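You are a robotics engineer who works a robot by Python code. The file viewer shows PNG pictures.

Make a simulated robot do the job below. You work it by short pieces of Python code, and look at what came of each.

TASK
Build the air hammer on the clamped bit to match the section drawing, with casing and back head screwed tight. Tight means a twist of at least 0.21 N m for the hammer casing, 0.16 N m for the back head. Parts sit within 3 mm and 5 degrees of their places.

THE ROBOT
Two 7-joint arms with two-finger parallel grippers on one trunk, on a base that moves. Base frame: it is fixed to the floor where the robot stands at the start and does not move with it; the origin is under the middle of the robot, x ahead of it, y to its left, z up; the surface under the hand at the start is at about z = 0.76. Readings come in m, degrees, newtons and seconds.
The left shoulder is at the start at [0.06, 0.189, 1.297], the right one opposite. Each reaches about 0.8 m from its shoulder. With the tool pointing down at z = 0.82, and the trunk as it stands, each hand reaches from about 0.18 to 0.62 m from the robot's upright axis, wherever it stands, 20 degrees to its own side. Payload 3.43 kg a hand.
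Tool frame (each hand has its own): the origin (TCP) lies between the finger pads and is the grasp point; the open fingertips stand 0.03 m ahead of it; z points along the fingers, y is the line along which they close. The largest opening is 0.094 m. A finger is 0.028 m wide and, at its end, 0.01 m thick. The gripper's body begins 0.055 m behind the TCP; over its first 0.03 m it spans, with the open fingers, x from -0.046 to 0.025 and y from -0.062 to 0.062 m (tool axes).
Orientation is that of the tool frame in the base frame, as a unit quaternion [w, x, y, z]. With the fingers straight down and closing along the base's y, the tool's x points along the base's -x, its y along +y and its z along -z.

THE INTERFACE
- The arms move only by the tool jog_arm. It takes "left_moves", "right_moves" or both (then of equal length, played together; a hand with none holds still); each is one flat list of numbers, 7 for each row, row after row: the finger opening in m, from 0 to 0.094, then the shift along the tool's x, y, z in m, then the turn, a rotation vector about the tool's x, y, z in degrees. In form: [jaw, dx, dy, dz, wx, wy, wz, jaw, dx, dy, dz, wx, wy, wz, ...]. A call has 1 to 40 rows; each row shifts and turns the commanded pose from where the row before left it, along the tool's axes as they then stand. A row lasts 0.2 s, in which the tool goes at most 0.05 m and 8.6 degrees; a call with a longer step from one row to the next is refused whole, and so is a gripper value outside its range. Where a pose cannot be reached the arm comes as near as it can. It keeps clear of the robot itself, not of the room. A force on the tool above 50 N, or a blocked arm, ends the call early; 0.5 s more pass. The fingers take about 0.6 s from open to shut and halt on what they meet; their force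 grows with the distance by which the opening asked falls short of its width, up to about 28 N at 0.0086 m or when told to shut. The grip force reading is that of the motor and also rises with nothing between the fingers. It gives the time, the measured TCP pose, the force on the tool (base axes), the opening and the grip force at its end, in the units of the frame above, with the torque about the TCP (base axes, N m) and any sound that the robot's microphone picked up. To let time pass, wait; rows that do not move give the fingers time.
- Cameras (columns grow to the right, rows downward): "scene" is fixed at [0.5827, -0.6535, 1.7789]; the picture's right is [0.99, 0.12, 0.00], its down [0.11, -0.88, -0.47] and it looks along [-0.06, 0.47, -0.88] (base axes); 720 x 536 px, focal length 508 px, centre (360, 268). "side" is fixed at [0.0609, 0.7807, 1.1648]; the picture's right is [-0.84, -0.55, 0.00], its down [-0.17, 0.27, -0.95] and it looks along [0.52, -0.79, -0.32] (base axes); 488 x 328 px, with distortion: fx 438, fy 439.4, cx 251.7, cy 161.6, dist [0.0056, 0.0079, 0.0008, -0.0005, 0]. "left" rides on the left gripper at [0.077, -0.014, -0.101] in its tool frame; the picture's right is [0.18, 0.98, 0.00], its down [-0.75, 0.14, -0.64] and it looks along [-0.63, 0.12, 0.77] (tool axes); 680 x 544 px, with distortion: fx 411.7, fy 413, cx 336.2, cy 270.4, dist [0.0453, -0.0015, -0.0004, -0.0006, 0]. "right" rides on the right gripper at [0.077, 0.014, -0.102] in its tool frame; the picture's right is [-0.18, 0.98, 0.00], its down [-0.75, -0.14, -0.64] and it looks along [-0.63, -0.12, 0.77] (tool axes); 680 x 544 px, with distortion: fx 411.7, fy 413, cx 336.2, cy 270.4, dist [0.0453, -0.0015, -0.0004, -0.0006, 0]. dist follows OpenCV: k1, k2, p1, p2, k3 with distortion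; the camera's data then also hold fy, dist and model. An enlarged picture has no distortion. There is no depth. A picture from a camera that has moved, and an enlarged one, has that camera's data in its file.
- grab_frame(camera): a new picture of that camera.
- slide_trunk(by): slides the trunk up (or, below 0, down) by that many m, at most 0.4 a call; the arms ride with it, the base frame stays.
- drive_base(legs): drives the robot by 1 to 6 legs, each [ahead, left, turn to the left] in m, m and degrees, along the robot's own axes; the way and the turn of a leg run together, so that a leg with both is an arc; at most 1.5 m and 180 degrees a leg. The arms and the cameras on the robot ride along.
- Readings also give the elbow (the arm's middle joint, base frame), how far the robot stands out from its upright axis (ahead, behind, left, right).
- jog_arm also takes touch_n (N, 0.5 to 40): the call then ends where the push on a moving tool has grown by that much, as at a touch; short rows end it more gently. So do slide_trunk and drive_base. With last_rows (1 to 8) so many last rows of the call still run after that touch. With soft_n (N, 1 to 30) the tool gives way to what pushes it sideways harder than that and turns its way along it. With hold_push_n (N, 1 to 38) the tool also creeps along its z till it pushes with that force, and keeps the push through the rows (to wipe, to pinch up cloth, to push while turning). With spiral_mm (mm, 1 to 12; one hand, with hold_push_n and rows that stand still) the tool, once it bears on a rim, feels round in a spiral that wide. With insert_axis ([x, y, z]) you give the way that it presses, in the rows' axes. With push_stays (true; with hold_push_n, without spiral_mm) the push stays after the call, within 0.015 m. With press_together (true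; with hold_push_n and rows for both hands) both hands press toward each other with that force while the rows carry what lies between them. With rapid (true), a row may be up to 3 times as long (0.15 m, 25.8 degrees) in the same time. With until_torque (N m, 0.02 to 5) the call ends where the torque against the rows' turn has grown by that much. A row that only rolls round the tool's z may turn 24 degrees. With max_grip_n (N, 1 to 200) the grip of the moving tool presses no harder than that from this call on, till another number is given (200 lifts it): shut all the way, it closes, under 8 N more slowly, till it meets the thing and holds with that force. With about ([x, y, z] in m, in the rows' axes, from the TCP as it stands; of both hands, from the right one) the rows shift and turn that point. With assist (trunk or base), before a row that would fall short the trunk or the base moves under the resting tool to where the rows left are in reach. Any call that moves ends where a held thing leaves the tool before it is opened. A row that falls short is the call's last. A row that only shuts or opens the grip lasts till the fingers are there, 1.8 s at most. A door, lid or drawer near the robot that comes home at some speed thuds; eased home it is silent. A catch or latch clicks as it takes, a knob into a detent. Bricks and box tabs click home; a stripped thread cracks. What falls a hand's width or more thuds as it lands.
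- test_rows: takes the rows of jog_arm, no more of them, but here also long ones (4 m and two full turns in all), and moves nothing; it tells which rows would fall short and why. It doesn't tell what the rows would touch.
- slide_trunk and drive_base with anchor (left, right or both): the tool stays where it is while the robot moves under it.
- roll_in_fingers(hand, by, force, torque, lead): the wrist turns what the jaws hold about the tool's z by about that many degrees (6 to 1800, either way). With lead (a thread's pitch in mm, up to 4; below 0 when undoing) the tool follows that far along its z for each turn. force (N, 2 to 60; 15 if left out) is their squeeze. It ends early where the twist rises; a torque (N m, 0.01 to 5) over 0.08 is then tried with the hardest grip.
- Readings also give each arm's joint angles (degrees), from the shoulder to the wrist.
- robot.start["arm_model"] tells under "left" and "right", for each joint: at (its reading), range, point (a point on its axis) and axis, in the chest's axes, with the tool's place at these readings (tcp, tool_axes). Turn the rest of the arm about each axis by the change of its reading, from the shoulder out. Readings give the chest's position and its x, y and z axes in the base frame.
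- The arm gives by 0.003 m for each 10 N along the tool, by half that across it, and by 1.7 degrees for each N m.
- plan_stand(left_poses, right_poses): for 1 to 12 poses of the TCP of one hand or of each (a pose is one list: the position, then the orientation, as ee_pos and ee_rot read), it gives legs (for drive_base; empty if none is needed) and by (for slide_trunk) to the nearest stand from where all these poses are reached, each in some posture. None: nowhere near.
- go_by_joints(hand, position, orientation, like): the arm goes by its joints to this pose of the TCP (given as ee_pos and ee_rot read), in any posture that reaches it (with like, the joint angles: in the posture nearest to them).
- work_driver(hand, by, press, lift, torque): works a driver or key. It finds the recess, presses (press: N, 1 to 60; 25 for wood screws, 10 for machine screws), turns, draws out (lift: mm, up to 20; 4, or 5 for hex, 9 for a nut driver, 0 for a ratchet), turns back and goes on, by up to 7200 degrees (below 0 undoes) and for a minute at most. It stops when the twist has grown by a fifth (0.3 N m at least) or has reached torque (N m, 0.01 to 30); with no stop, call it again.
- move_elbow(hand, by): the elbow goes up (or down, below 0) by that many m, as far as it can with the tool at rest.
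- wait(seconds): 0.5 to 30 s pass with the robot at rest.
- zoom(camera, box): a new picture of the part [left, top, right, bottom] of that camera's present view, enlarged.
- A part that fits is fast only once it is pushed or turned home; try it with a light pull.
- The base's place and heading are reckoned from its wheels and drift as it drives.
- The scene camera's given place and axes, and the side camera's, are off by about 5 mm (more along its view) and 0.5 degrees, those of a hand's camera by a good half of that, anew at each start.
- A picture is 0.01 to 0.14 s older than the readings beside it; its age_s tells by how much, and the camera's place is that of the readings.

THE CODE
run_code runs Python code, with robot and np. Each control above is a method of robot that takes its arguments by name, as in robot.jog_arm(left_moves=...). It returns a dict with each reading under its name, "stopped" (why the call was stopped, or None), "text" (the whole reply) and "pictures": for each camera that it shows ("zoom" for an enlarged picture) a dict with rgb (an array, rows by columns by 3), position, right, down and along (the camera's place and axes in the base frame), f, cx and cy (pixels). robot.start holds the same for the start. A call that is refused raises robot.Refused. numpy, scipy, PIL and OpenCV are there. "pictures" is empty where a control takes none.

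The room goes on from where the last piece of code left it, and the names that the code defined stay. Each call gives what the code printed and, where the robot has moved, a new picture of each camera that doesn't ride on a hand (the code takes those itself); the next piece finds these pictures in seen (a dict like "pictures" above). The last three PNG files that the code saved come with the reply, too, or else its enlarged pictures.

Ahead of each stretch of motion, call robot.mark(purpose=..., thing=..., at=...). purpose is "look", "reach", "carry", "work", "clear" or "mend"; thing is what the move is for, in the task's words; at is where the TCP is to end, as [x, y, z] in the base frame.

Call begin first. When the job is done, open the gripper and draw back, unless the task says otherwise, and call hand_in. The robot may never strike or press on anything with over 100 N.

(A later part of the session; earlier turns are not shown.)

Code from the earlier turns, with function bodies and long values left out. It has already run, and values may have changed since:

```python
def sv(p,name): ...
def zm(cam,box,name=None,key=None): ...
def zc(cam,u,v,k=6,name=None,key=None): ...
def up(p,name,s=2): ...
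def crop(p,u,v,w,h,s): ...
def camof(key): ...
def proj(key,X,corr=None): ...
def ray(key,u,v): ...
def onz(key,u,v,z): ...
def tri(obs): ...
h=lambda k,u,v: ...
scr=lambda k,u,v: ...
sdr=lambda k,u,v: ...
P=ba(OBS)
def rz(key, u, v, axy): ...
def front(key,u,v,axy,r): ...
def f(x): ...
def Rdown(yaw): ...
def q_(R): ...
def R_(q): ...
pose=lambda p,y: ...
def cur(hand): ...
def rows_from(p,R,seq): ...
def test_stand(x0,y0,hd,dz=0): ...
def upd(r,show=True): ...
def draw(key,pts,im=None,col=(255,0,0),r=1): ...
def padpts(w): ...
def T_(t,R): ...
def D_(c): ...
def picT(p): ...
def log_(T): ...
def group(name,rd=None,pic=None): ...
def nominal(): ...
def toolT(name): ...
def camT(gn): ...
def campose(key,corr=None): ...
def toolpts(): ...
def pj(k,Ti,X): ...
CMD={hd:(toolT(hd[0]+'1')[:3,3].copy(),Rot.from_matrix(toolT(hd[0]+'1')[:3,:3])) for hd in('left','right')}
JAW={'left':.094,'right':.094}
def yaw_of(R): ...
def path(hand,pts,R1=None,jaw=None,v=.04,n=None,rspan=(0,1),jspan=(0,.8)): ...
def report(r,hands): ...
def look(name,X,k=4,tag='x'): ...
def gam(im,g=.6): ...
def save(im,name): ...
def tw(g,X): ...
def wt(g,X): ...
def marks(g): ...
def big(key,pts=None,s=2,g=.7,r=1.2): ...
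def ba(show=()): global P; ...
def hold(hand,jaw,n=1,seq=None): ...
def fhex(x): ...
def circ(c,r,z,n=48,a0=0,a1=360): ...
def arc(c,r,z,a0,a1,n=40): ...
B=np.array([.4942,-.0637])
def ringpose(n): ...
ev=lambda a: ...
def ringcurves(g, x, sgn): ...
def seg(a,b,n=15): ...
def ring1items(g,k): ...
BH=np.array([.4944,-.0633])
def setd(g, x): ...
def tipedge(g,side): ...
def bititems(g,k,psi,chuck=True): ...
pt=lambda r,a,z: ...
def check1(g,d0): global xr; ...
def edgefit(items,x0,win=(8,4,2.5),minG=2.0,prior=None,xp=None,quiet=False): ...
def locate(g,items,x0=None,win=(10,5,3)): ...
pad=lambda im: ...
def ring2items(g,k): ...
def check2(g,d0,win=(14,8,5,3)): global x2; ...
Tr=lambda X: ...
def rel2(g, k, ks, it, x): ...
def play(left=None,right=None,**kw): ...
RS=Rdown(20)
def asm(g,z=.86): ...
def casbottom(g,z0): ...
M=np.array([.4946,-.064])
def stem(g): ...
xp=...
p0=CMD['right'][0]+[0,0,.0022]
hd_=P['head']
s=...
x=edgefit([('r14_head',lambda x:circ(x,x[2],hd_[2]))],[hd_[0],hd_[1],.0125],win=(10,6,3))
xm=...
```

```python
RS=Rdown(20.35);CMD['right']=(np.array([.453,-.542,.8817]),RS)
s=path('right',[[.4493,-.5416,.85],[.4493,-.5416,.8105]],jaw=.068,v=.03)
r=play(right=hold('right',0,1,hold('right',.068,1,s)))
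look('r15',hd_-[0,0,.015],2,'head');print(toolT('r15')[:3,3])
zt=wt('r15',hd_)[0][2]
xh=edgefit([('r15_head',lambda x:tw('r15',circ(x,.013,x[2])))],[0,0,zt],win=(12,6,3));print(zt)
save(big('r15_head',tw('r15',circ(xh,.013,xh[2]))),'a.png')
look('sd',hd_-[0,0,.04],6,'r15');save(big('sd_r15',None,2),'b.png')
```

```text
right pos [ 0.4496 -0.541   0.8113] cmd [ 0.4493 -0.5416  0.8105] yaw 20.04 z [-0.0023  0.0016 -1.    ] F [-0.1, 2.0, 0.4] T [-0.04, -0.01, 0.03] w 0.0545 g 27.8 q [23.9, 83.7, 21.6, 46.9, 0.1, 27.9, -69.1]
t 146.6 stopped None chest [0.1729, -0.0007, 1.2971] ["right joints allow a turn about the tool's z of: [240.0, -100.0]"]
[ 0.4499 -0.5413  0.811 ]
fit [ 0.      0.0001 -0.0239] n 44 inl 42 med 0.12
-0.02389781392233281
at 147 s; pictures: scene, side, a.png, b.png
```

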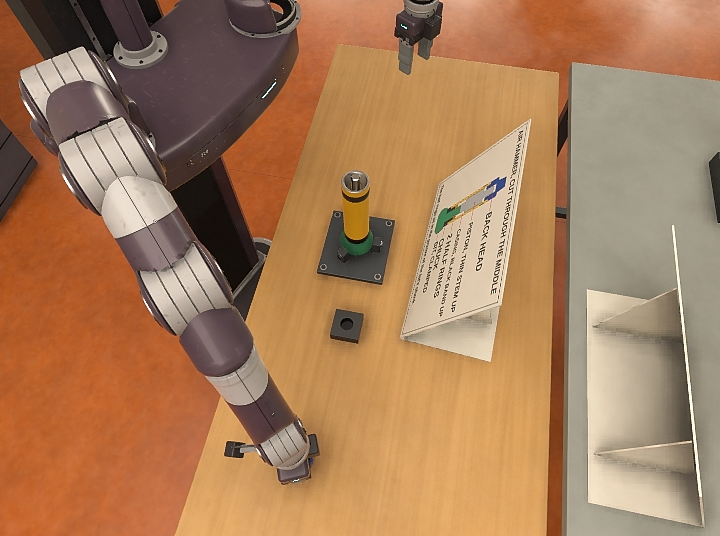

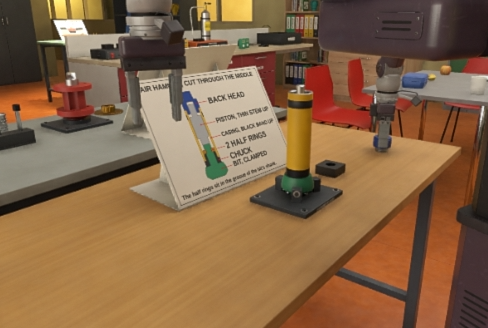

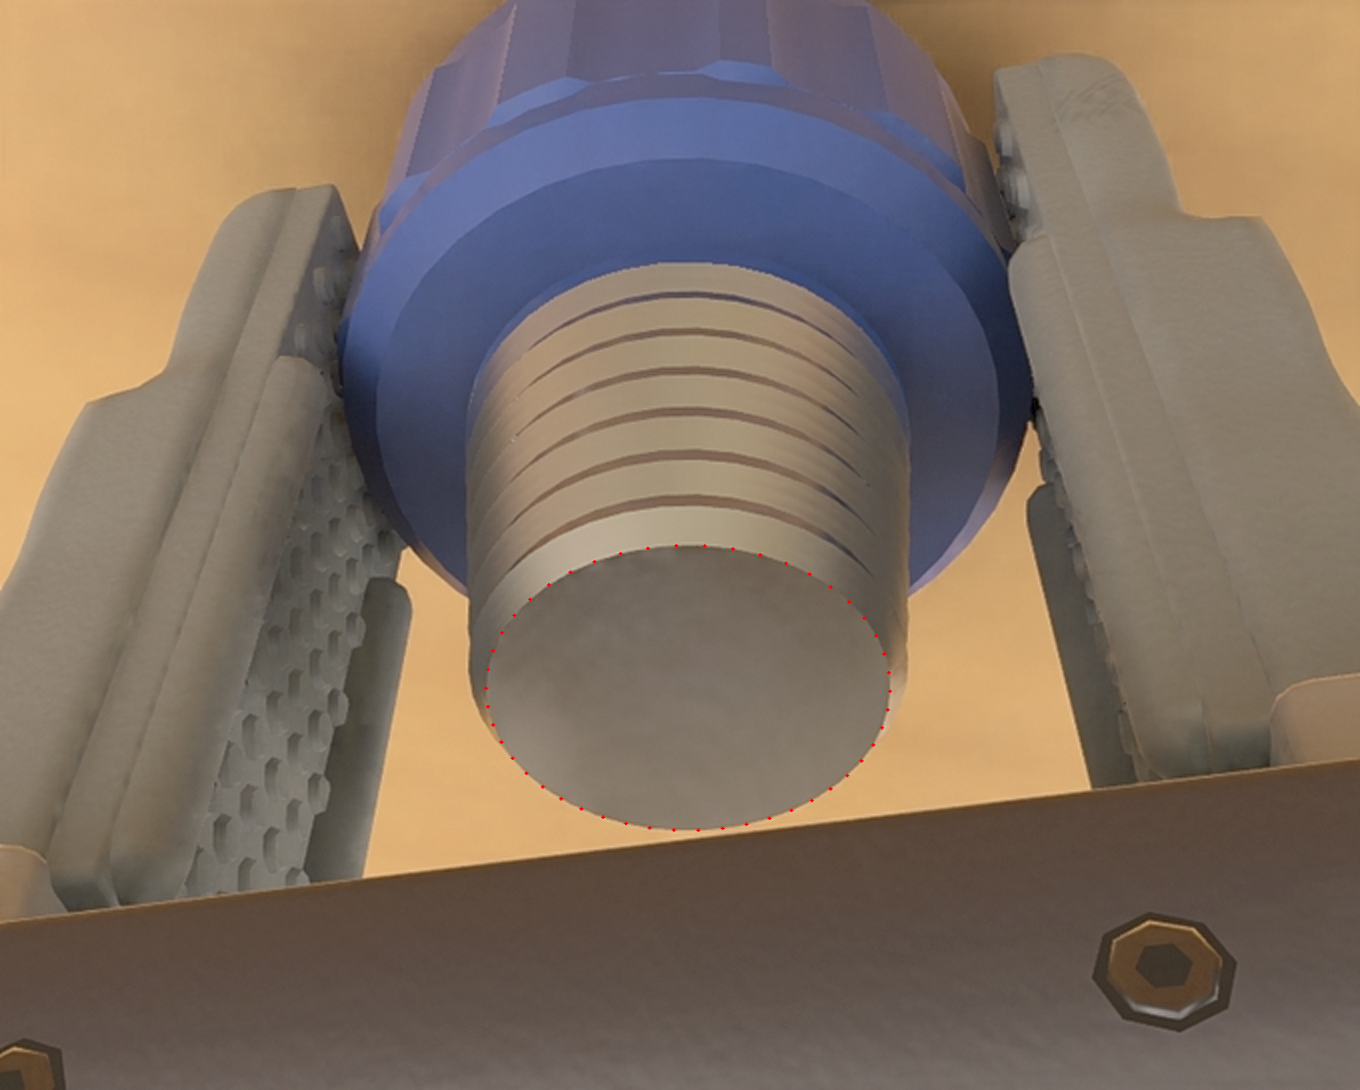

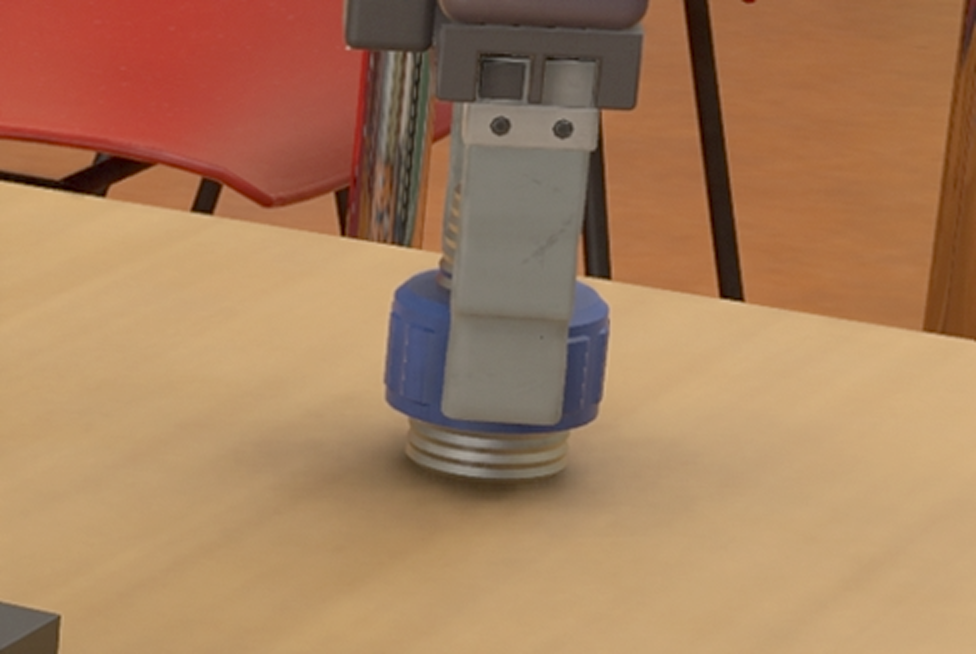

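```python
robot.mark(purpose='carry',thing='back head',at=[float(M[0]),float(M[1]),1.056])
p0=CMD['right'][0]
s=path('right',[[p0[0],p0[1],.93],[M[0]-.012,M[1]-.16,1.115],[M[0],M[1],1.11],[M[0],M[1],1.083]],v=.04)
print(np.array([p for p,_,_ in s[-6:]]))
r=play(right=s)
look('r16',[*M,1.025],2.5,'m');look('sd',[*M,1.035],5,'r16');look('sc',[*M,1.035],6,'r16');T=toolT('r16')
xp=edgefit([('r16_m',lambda x:arc(x,.027,x[2],200-55,200+55)),('sd_r16',lambda x:arc(x,.027,x[2],117-85,117+85)),('sc_r16',lambda x:arc(x,.027,x[2],-81-80,-81+80))],[T[0,3],T[1,3],T[2,3]-.036],win=(8,5,3))
xm=edgefit([('r16_m',lambda x:arc(x,.023,x[2],200-60,200+60)),('sd_r16',lambda x:arc(x,.027,x[2]-.001,117-80,117+80)),('sc_r16',lambda x:arc(x,.027,x[2]-.001,-81-70,-81+70))],[.4946,-.064,1.0082],win=(6,4,3))
print('mouth - head',(xm-xp)*1e3,T[:3,3],wt('r16',xp))
save(big('r16_m',np.vstack([arc(xp,.027,xp[2],140,260,20),arc(xm,.023,xm[2],140,260,20)])),'a.png');asm('r16',1.03)
```

```text
[[ 0.4835 -0.2054  1.1038]
 [ 0.4867 -0.1677  1.1114]
 [ 0.4897 -0.1293  1.1118]
 [ 0.4926 -0.0913  1.1062]
 [ 0.4943 -0.0679  1.0937]
 [ 0.4946 -0.064   1.083 ]]
right pos [ 0.4951 -0.0643  1.0849] cmd [ 0.4946 -0.064   1.083 ] yaw 20.04 z [ 0.  0. -1.] F [0.7, 0.5, -8.0] T [-0.04, 0.03, -0.04] w 0.0545 g 27.7 q [-45.7, 21.7, 32.7, 96.4, 0.0, 29.0, 0.7]
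t 150.7 stopped None chest [0.1731, 0.0017, 1.2986] ["right joints allow a turn about the tool's z of: [170.0, -170.0]"]
fit [ 0.4953 -0.0635  1.0492] n 90 inl 72 med 0.30
fit [ 0.4953 -0.063   1.0087] n 107 inl 71 med 0.42
mouth - head [  0.0263   0.5226 -40.411 ] [ 0.495  -0.0636  1.0844] [[-0.0002  0.      0.0352]]
at 151 s; pictures: scene, side, a.png, b.png
```

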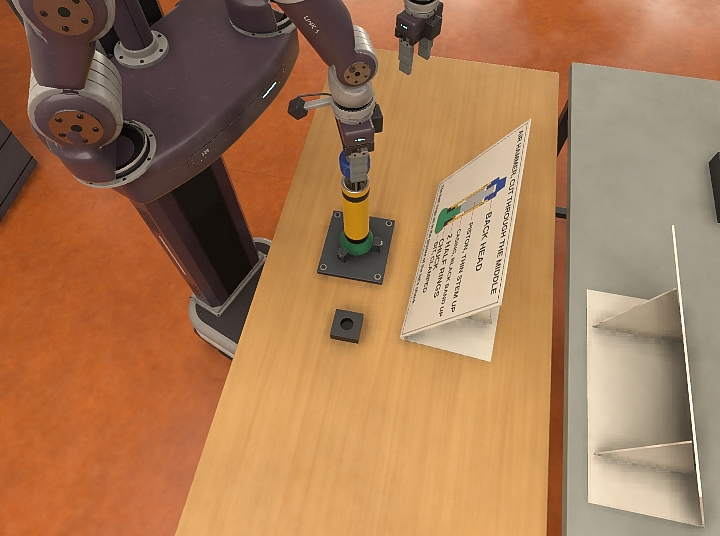

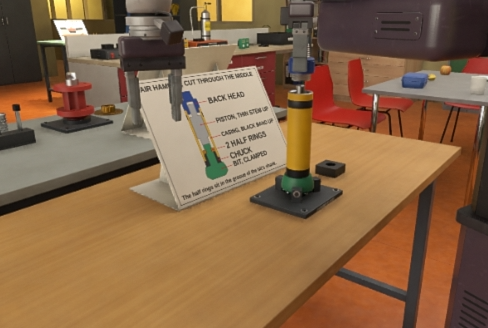

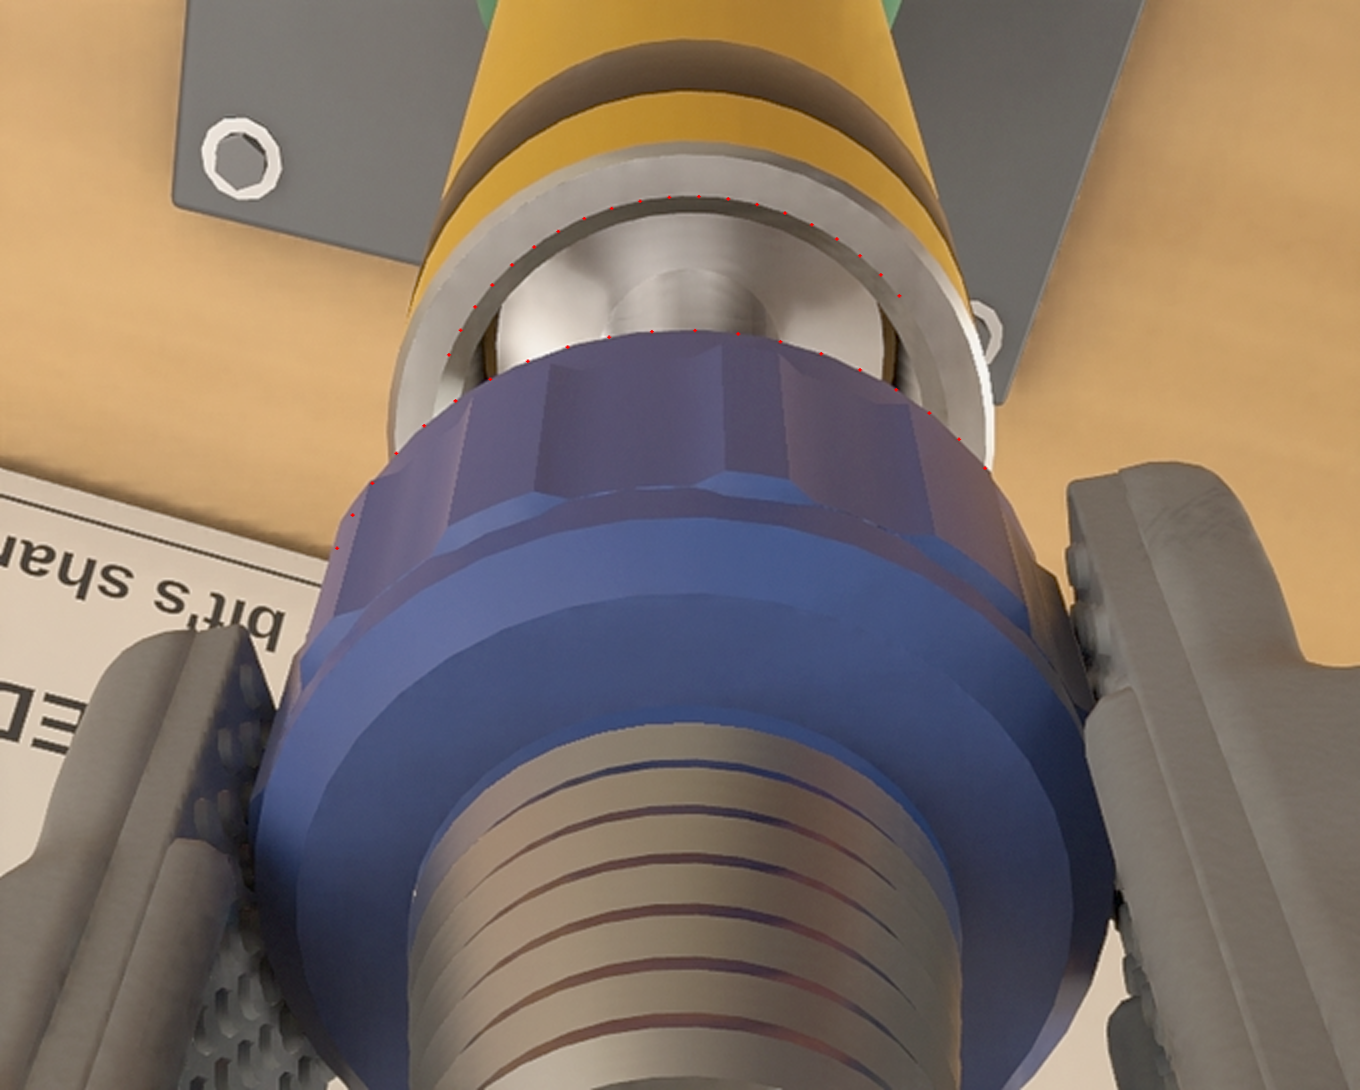

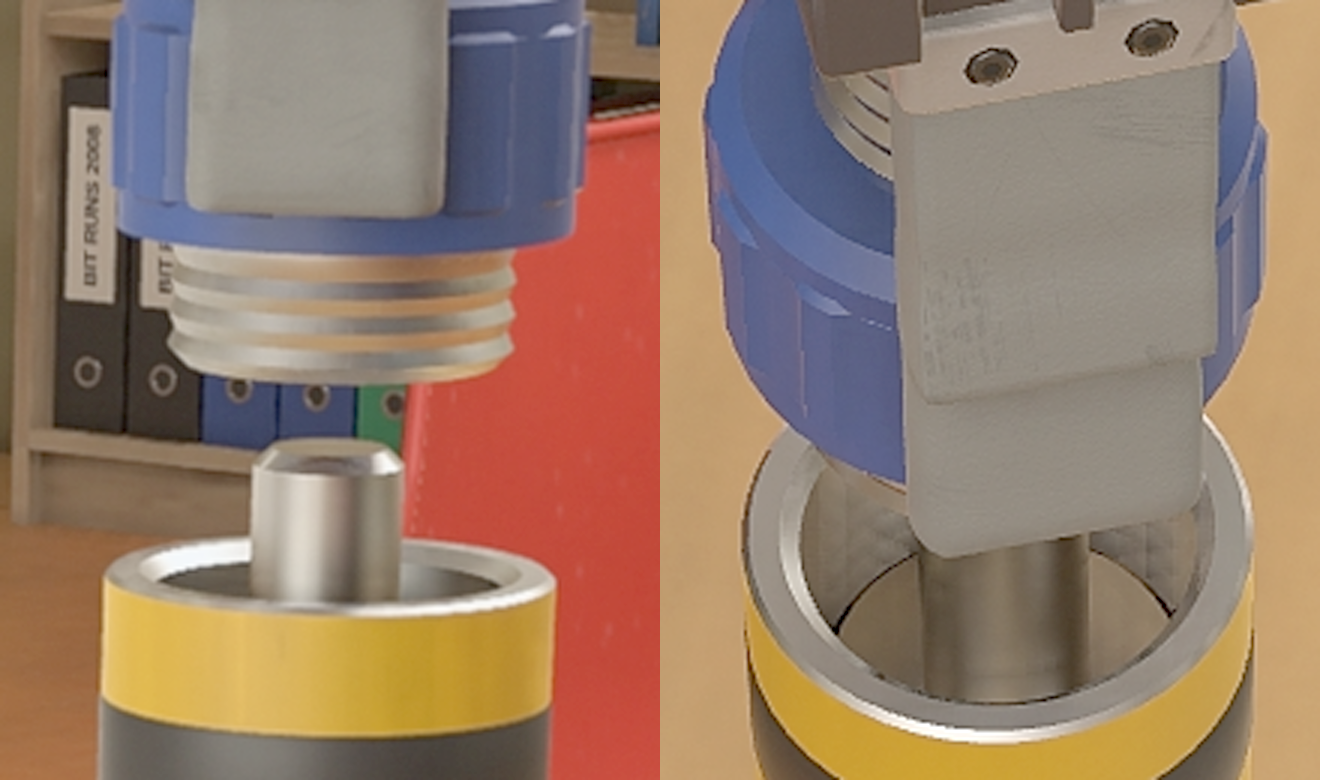

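```python
p0=CMD['right'][0]+[0,.0002,0]
r=play(right=[(np.array([p0[0],p0[1],z]),RS,0) for z in [1.075,1.063,1.059,1.057,1.055,1.053,1.051,1.049]],touch_n=7)
asm('r17',1.02)
def headgap(g,z0):
    a=edgefit([('sd_'+g,lambda x:arc(x,.027,x[2],117-88,117+88)),('sc_'+g,lambda x:arc(x,.027,x[2],-81-80,-81-20))],[.4946,-.064,z0],win=(8,5,3))
    b=edgefit([('sd_'+g,lambda x:arc(x,.027,x[2]-.014,117-80,117+80)),('sc_'+g,lambda x:arc(x,.027,x[2]-.014,-81-70,-81+70))],[.4946,-.064,1.0082],win=(6,4,3))
    print('head - mouth',(a-b)*1e3)
headgap('r17',cur('right')[0][2]-.0352)
```

```text
right pos [ 0.4959 -0.0639  1.0561] cmd [ 0.4946 -0.0638  1.0561] yaw 20.04 z [-0.002  -0.0003 -1.    ] F [-1.4, -0.7, -7.3] T [0.0, 0.03, 0.01] w 0.0545 g 28.5 q [-45.8, 25.6, 34.4, 94.5, 0.0, 25.5, 0.8]
t 153.1 stopped stopped in row 8 (right hand): the force on the tool changed by as much as was asked; the commanded pose now lies on the row's line, as far along as the tool got chest [0.1727, 0.0017, 1.2985] ["right joints allow a turn about the tool's z of: [170.0, -170.0]", "stopped in row 8 (right hand): the force on the tool changed by as much as was asked; the commanded pose now lies on the row's line, as far along as the tool got"]
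fit [ 0.4948 -0.0637  1.0202] n 78 inl 67 med 0.27
fit [ 0.4947 -0.0636  1.007 ] n 80 inl 80 med 0.23
head - mouth [ 0.1292 -0.1072 13.1221]
at 153 s; pictures: scene, side, b.png
```

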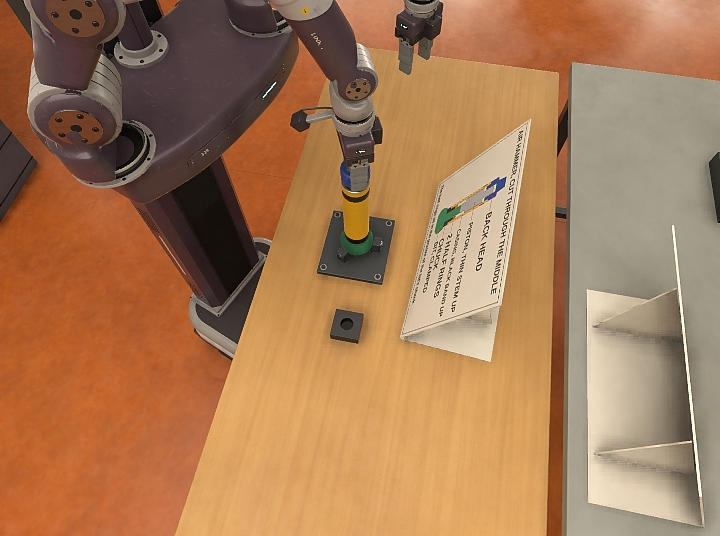

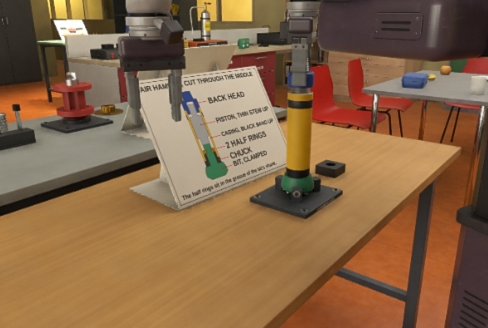

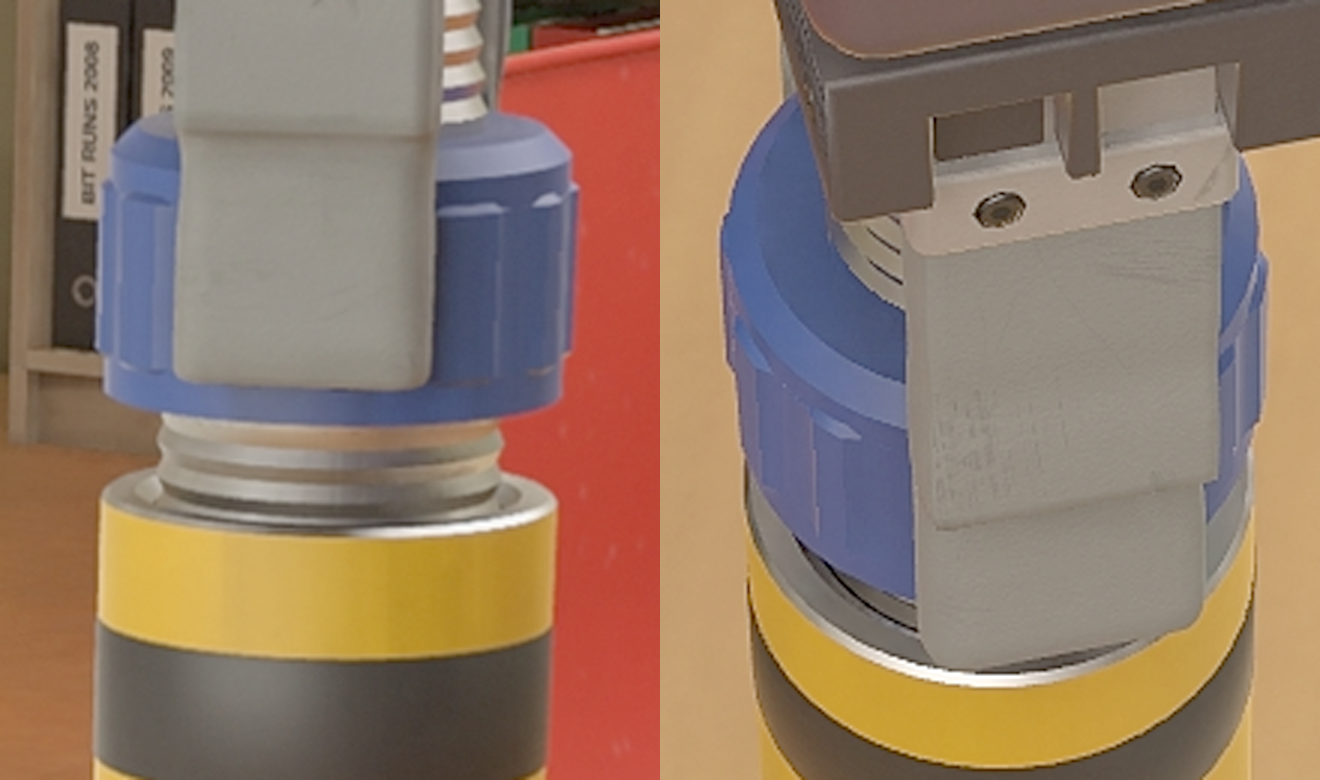

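```python
robot.mark(purpose='work',thing='back head',at=[float(M[0]),float(M[1]),1.044])
r=upd(robot.roll_in_fingers(hand='right',by=1320,force=20,torque=0.26,lead=4),False);report(r,['right'])
asm('r18',1.015);headgap('r18',1.0085)
```

```text
right pos [ 0.4943 -0.0648  1.045 ] cmd [ 0.4946 -0.0638  1.0561] yaw 28.02 z [ 0.0029  0.0049 -1.    ] F [0.0, 0.1, 0.0] T [0.01, 0.02, -0.03] w 0.0696 g 0.0 q [-45.6, 27.1, 34.7, 94.4, 0.3, 23.5, -7.5]
t 200.2 stopped the twist at the wrist rose to the torque asked for chest [0.1726, 0.0005, 1.2989] ['fingers rolled: 1066.0', 'strokes: 9', 'stopped: the twist at the wrist rose to the torque asked for']
fit [ 0.4939 -0.0634  1.0075] n 79 inl 64 med 0.26
fit [ 0.4944 -0.0642  1.007 ] n 66 inl 60 med 0.19
head - mouth [-0.5283  0.8154  0.4958]
at 200 s; pictures: scene, side, b.png
```

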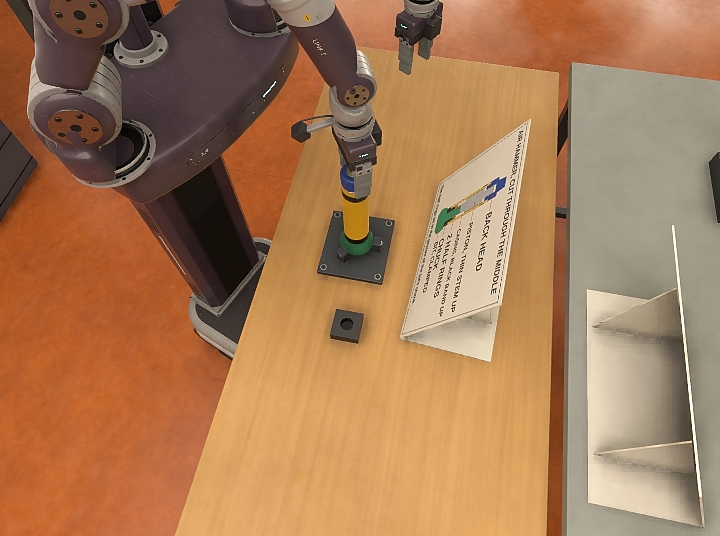

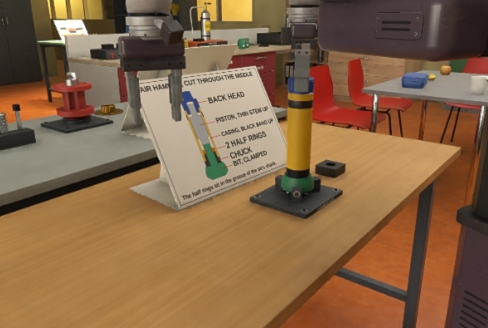

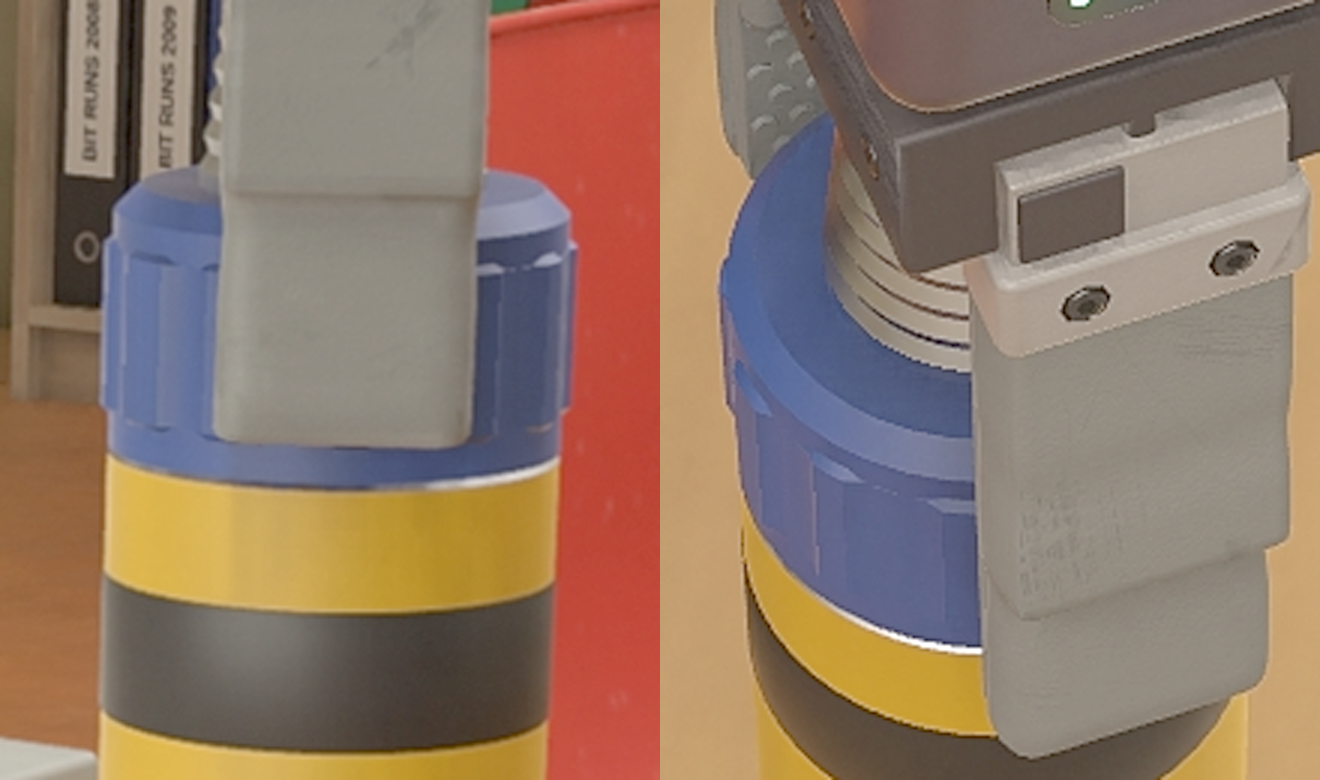

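```python
p0=cur('right')[0];CMD['right']=(p0,Rdown(28));JAW['right']=.0696
robot.mark(purpose='clear',thing='back head',at=[0.48,-0.28,1.14])
s=path('right',[[p0[0],p0[1],1.105],[p0[0],p0[1],1.14],[.48,-.28,1.14]],jaw=.085,jspan=(0,.3),v=.04)
r=play(right=s)
look('sd',[*M,.94],2.2,'fin');save(big('sd_fin',None,3,.8),'a.png')
look('sd',[*M,1.05],6,'top');look('sc',[*M,1.05],6,'top')
xt=edgefit([('sc_top',lambda x:circ(x,.013,x[2])),('sd_top',lambda x:arc(x,.013,x[2],-63-70,-63+70))],[.4944,-.064,1.068],win=(6,4,3))
asm('r19');casbottom('r19',.839)
a=robot.start['pictures']['scene']['rgb'];b=robot.grab_frame(camera='scene')['pictures']['scene']['rgb']
save(np.hstack([a[40:500,250:580],b[40:500,250:580]]),'c.png')
```

```text
right pos [ 0.4801 -0.2778  1.1391] cmd [ 0.48 -0.28  1.14] yaw 28.02 z [ 0.0044  0.0073 -1.    ] F [-0.3, -0.1, 0.3] T [-0.01, -0.01, -0.02] w 0.0848 g 0.1 q [-10.7, 11.1, 30.5, 104.2, 0.7, 34.0, -42.8]
t 202.6 stopped None chest [0.173, -0.0006, 1.2982] ["right joints allow a turn about the tool's z of: [210.0, -130.0]"]
fit [ 0.4941 -0.0641  1.0672] n 86 inl 81 med 0.25
fit [ 0.4945 -0.0641  0.8388] n 72 inl 67 med 0.22
at 203 s; pictures: scene, side, a.png, b.png, c.png
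```

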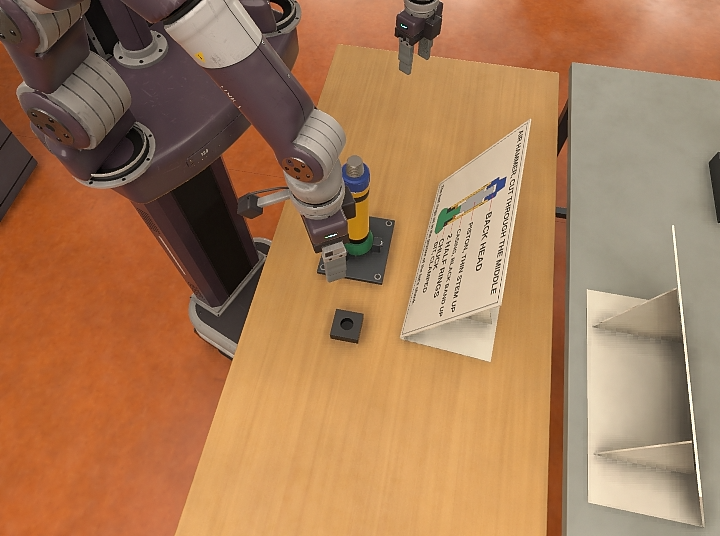

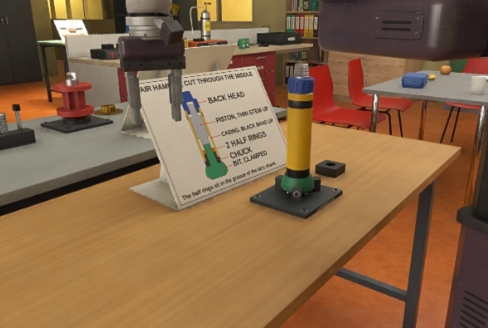

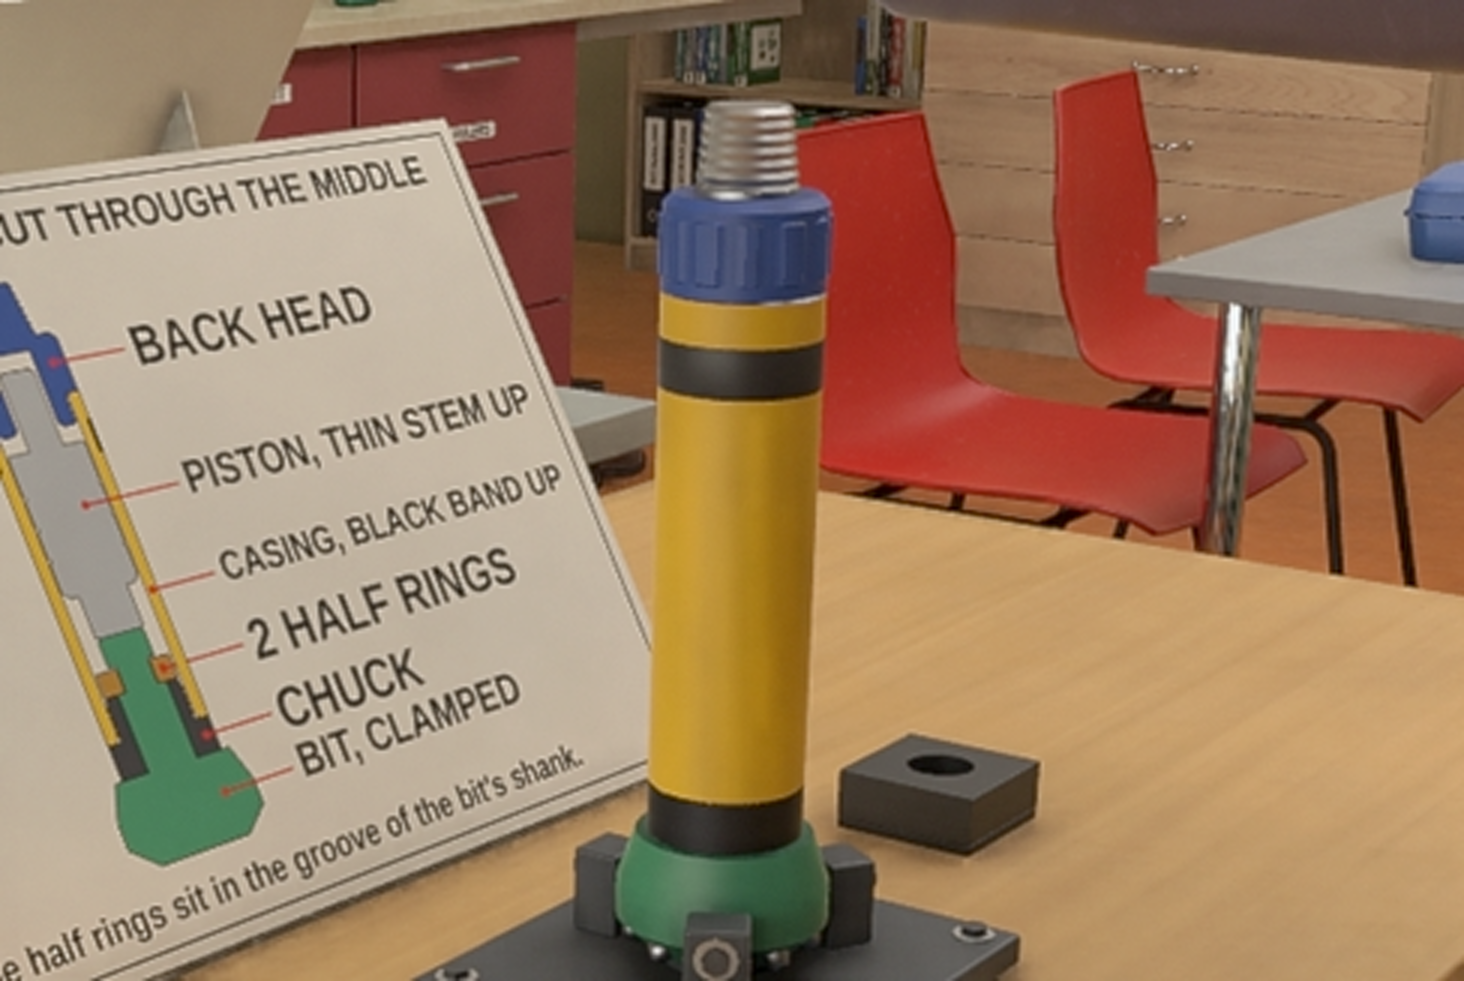

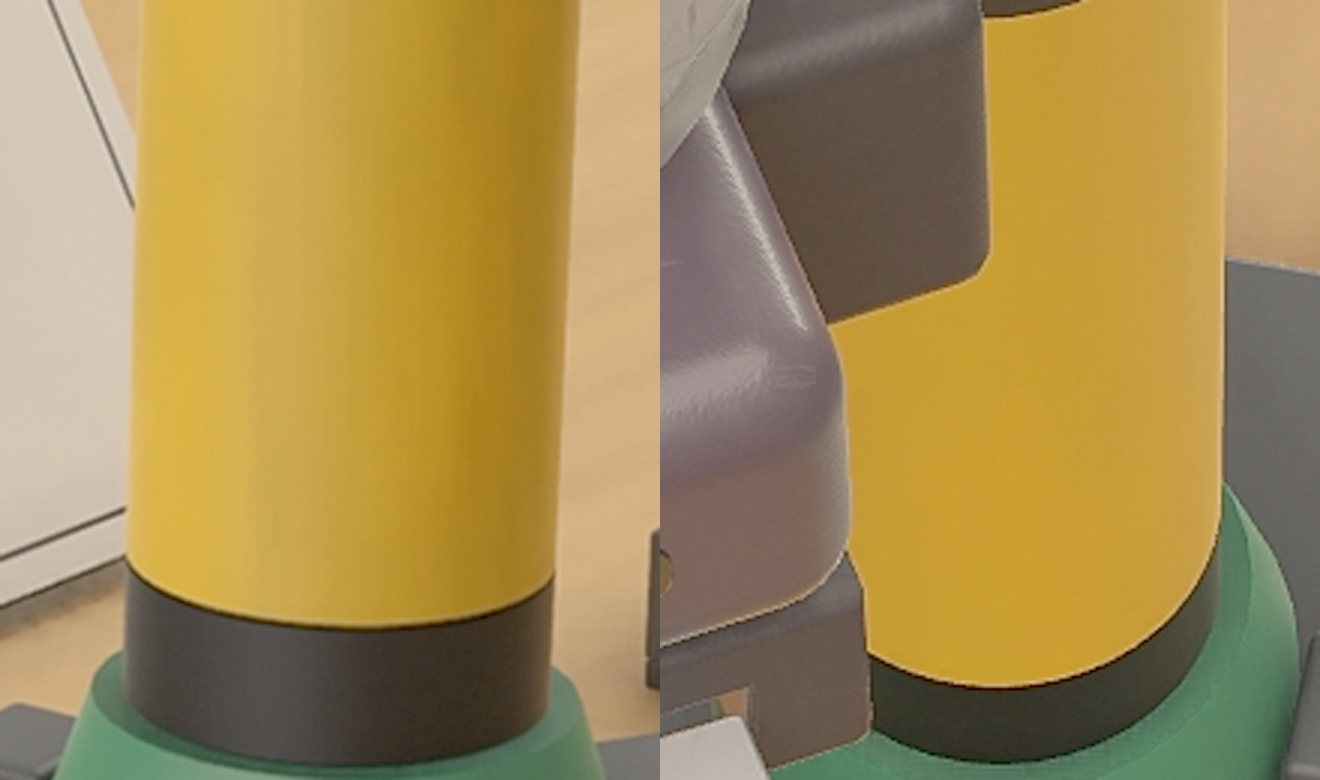

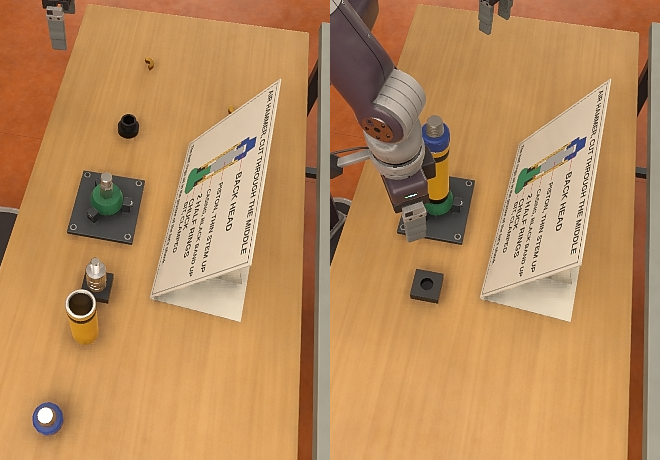

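Request:
hand_in()

```text
Handed in.
```

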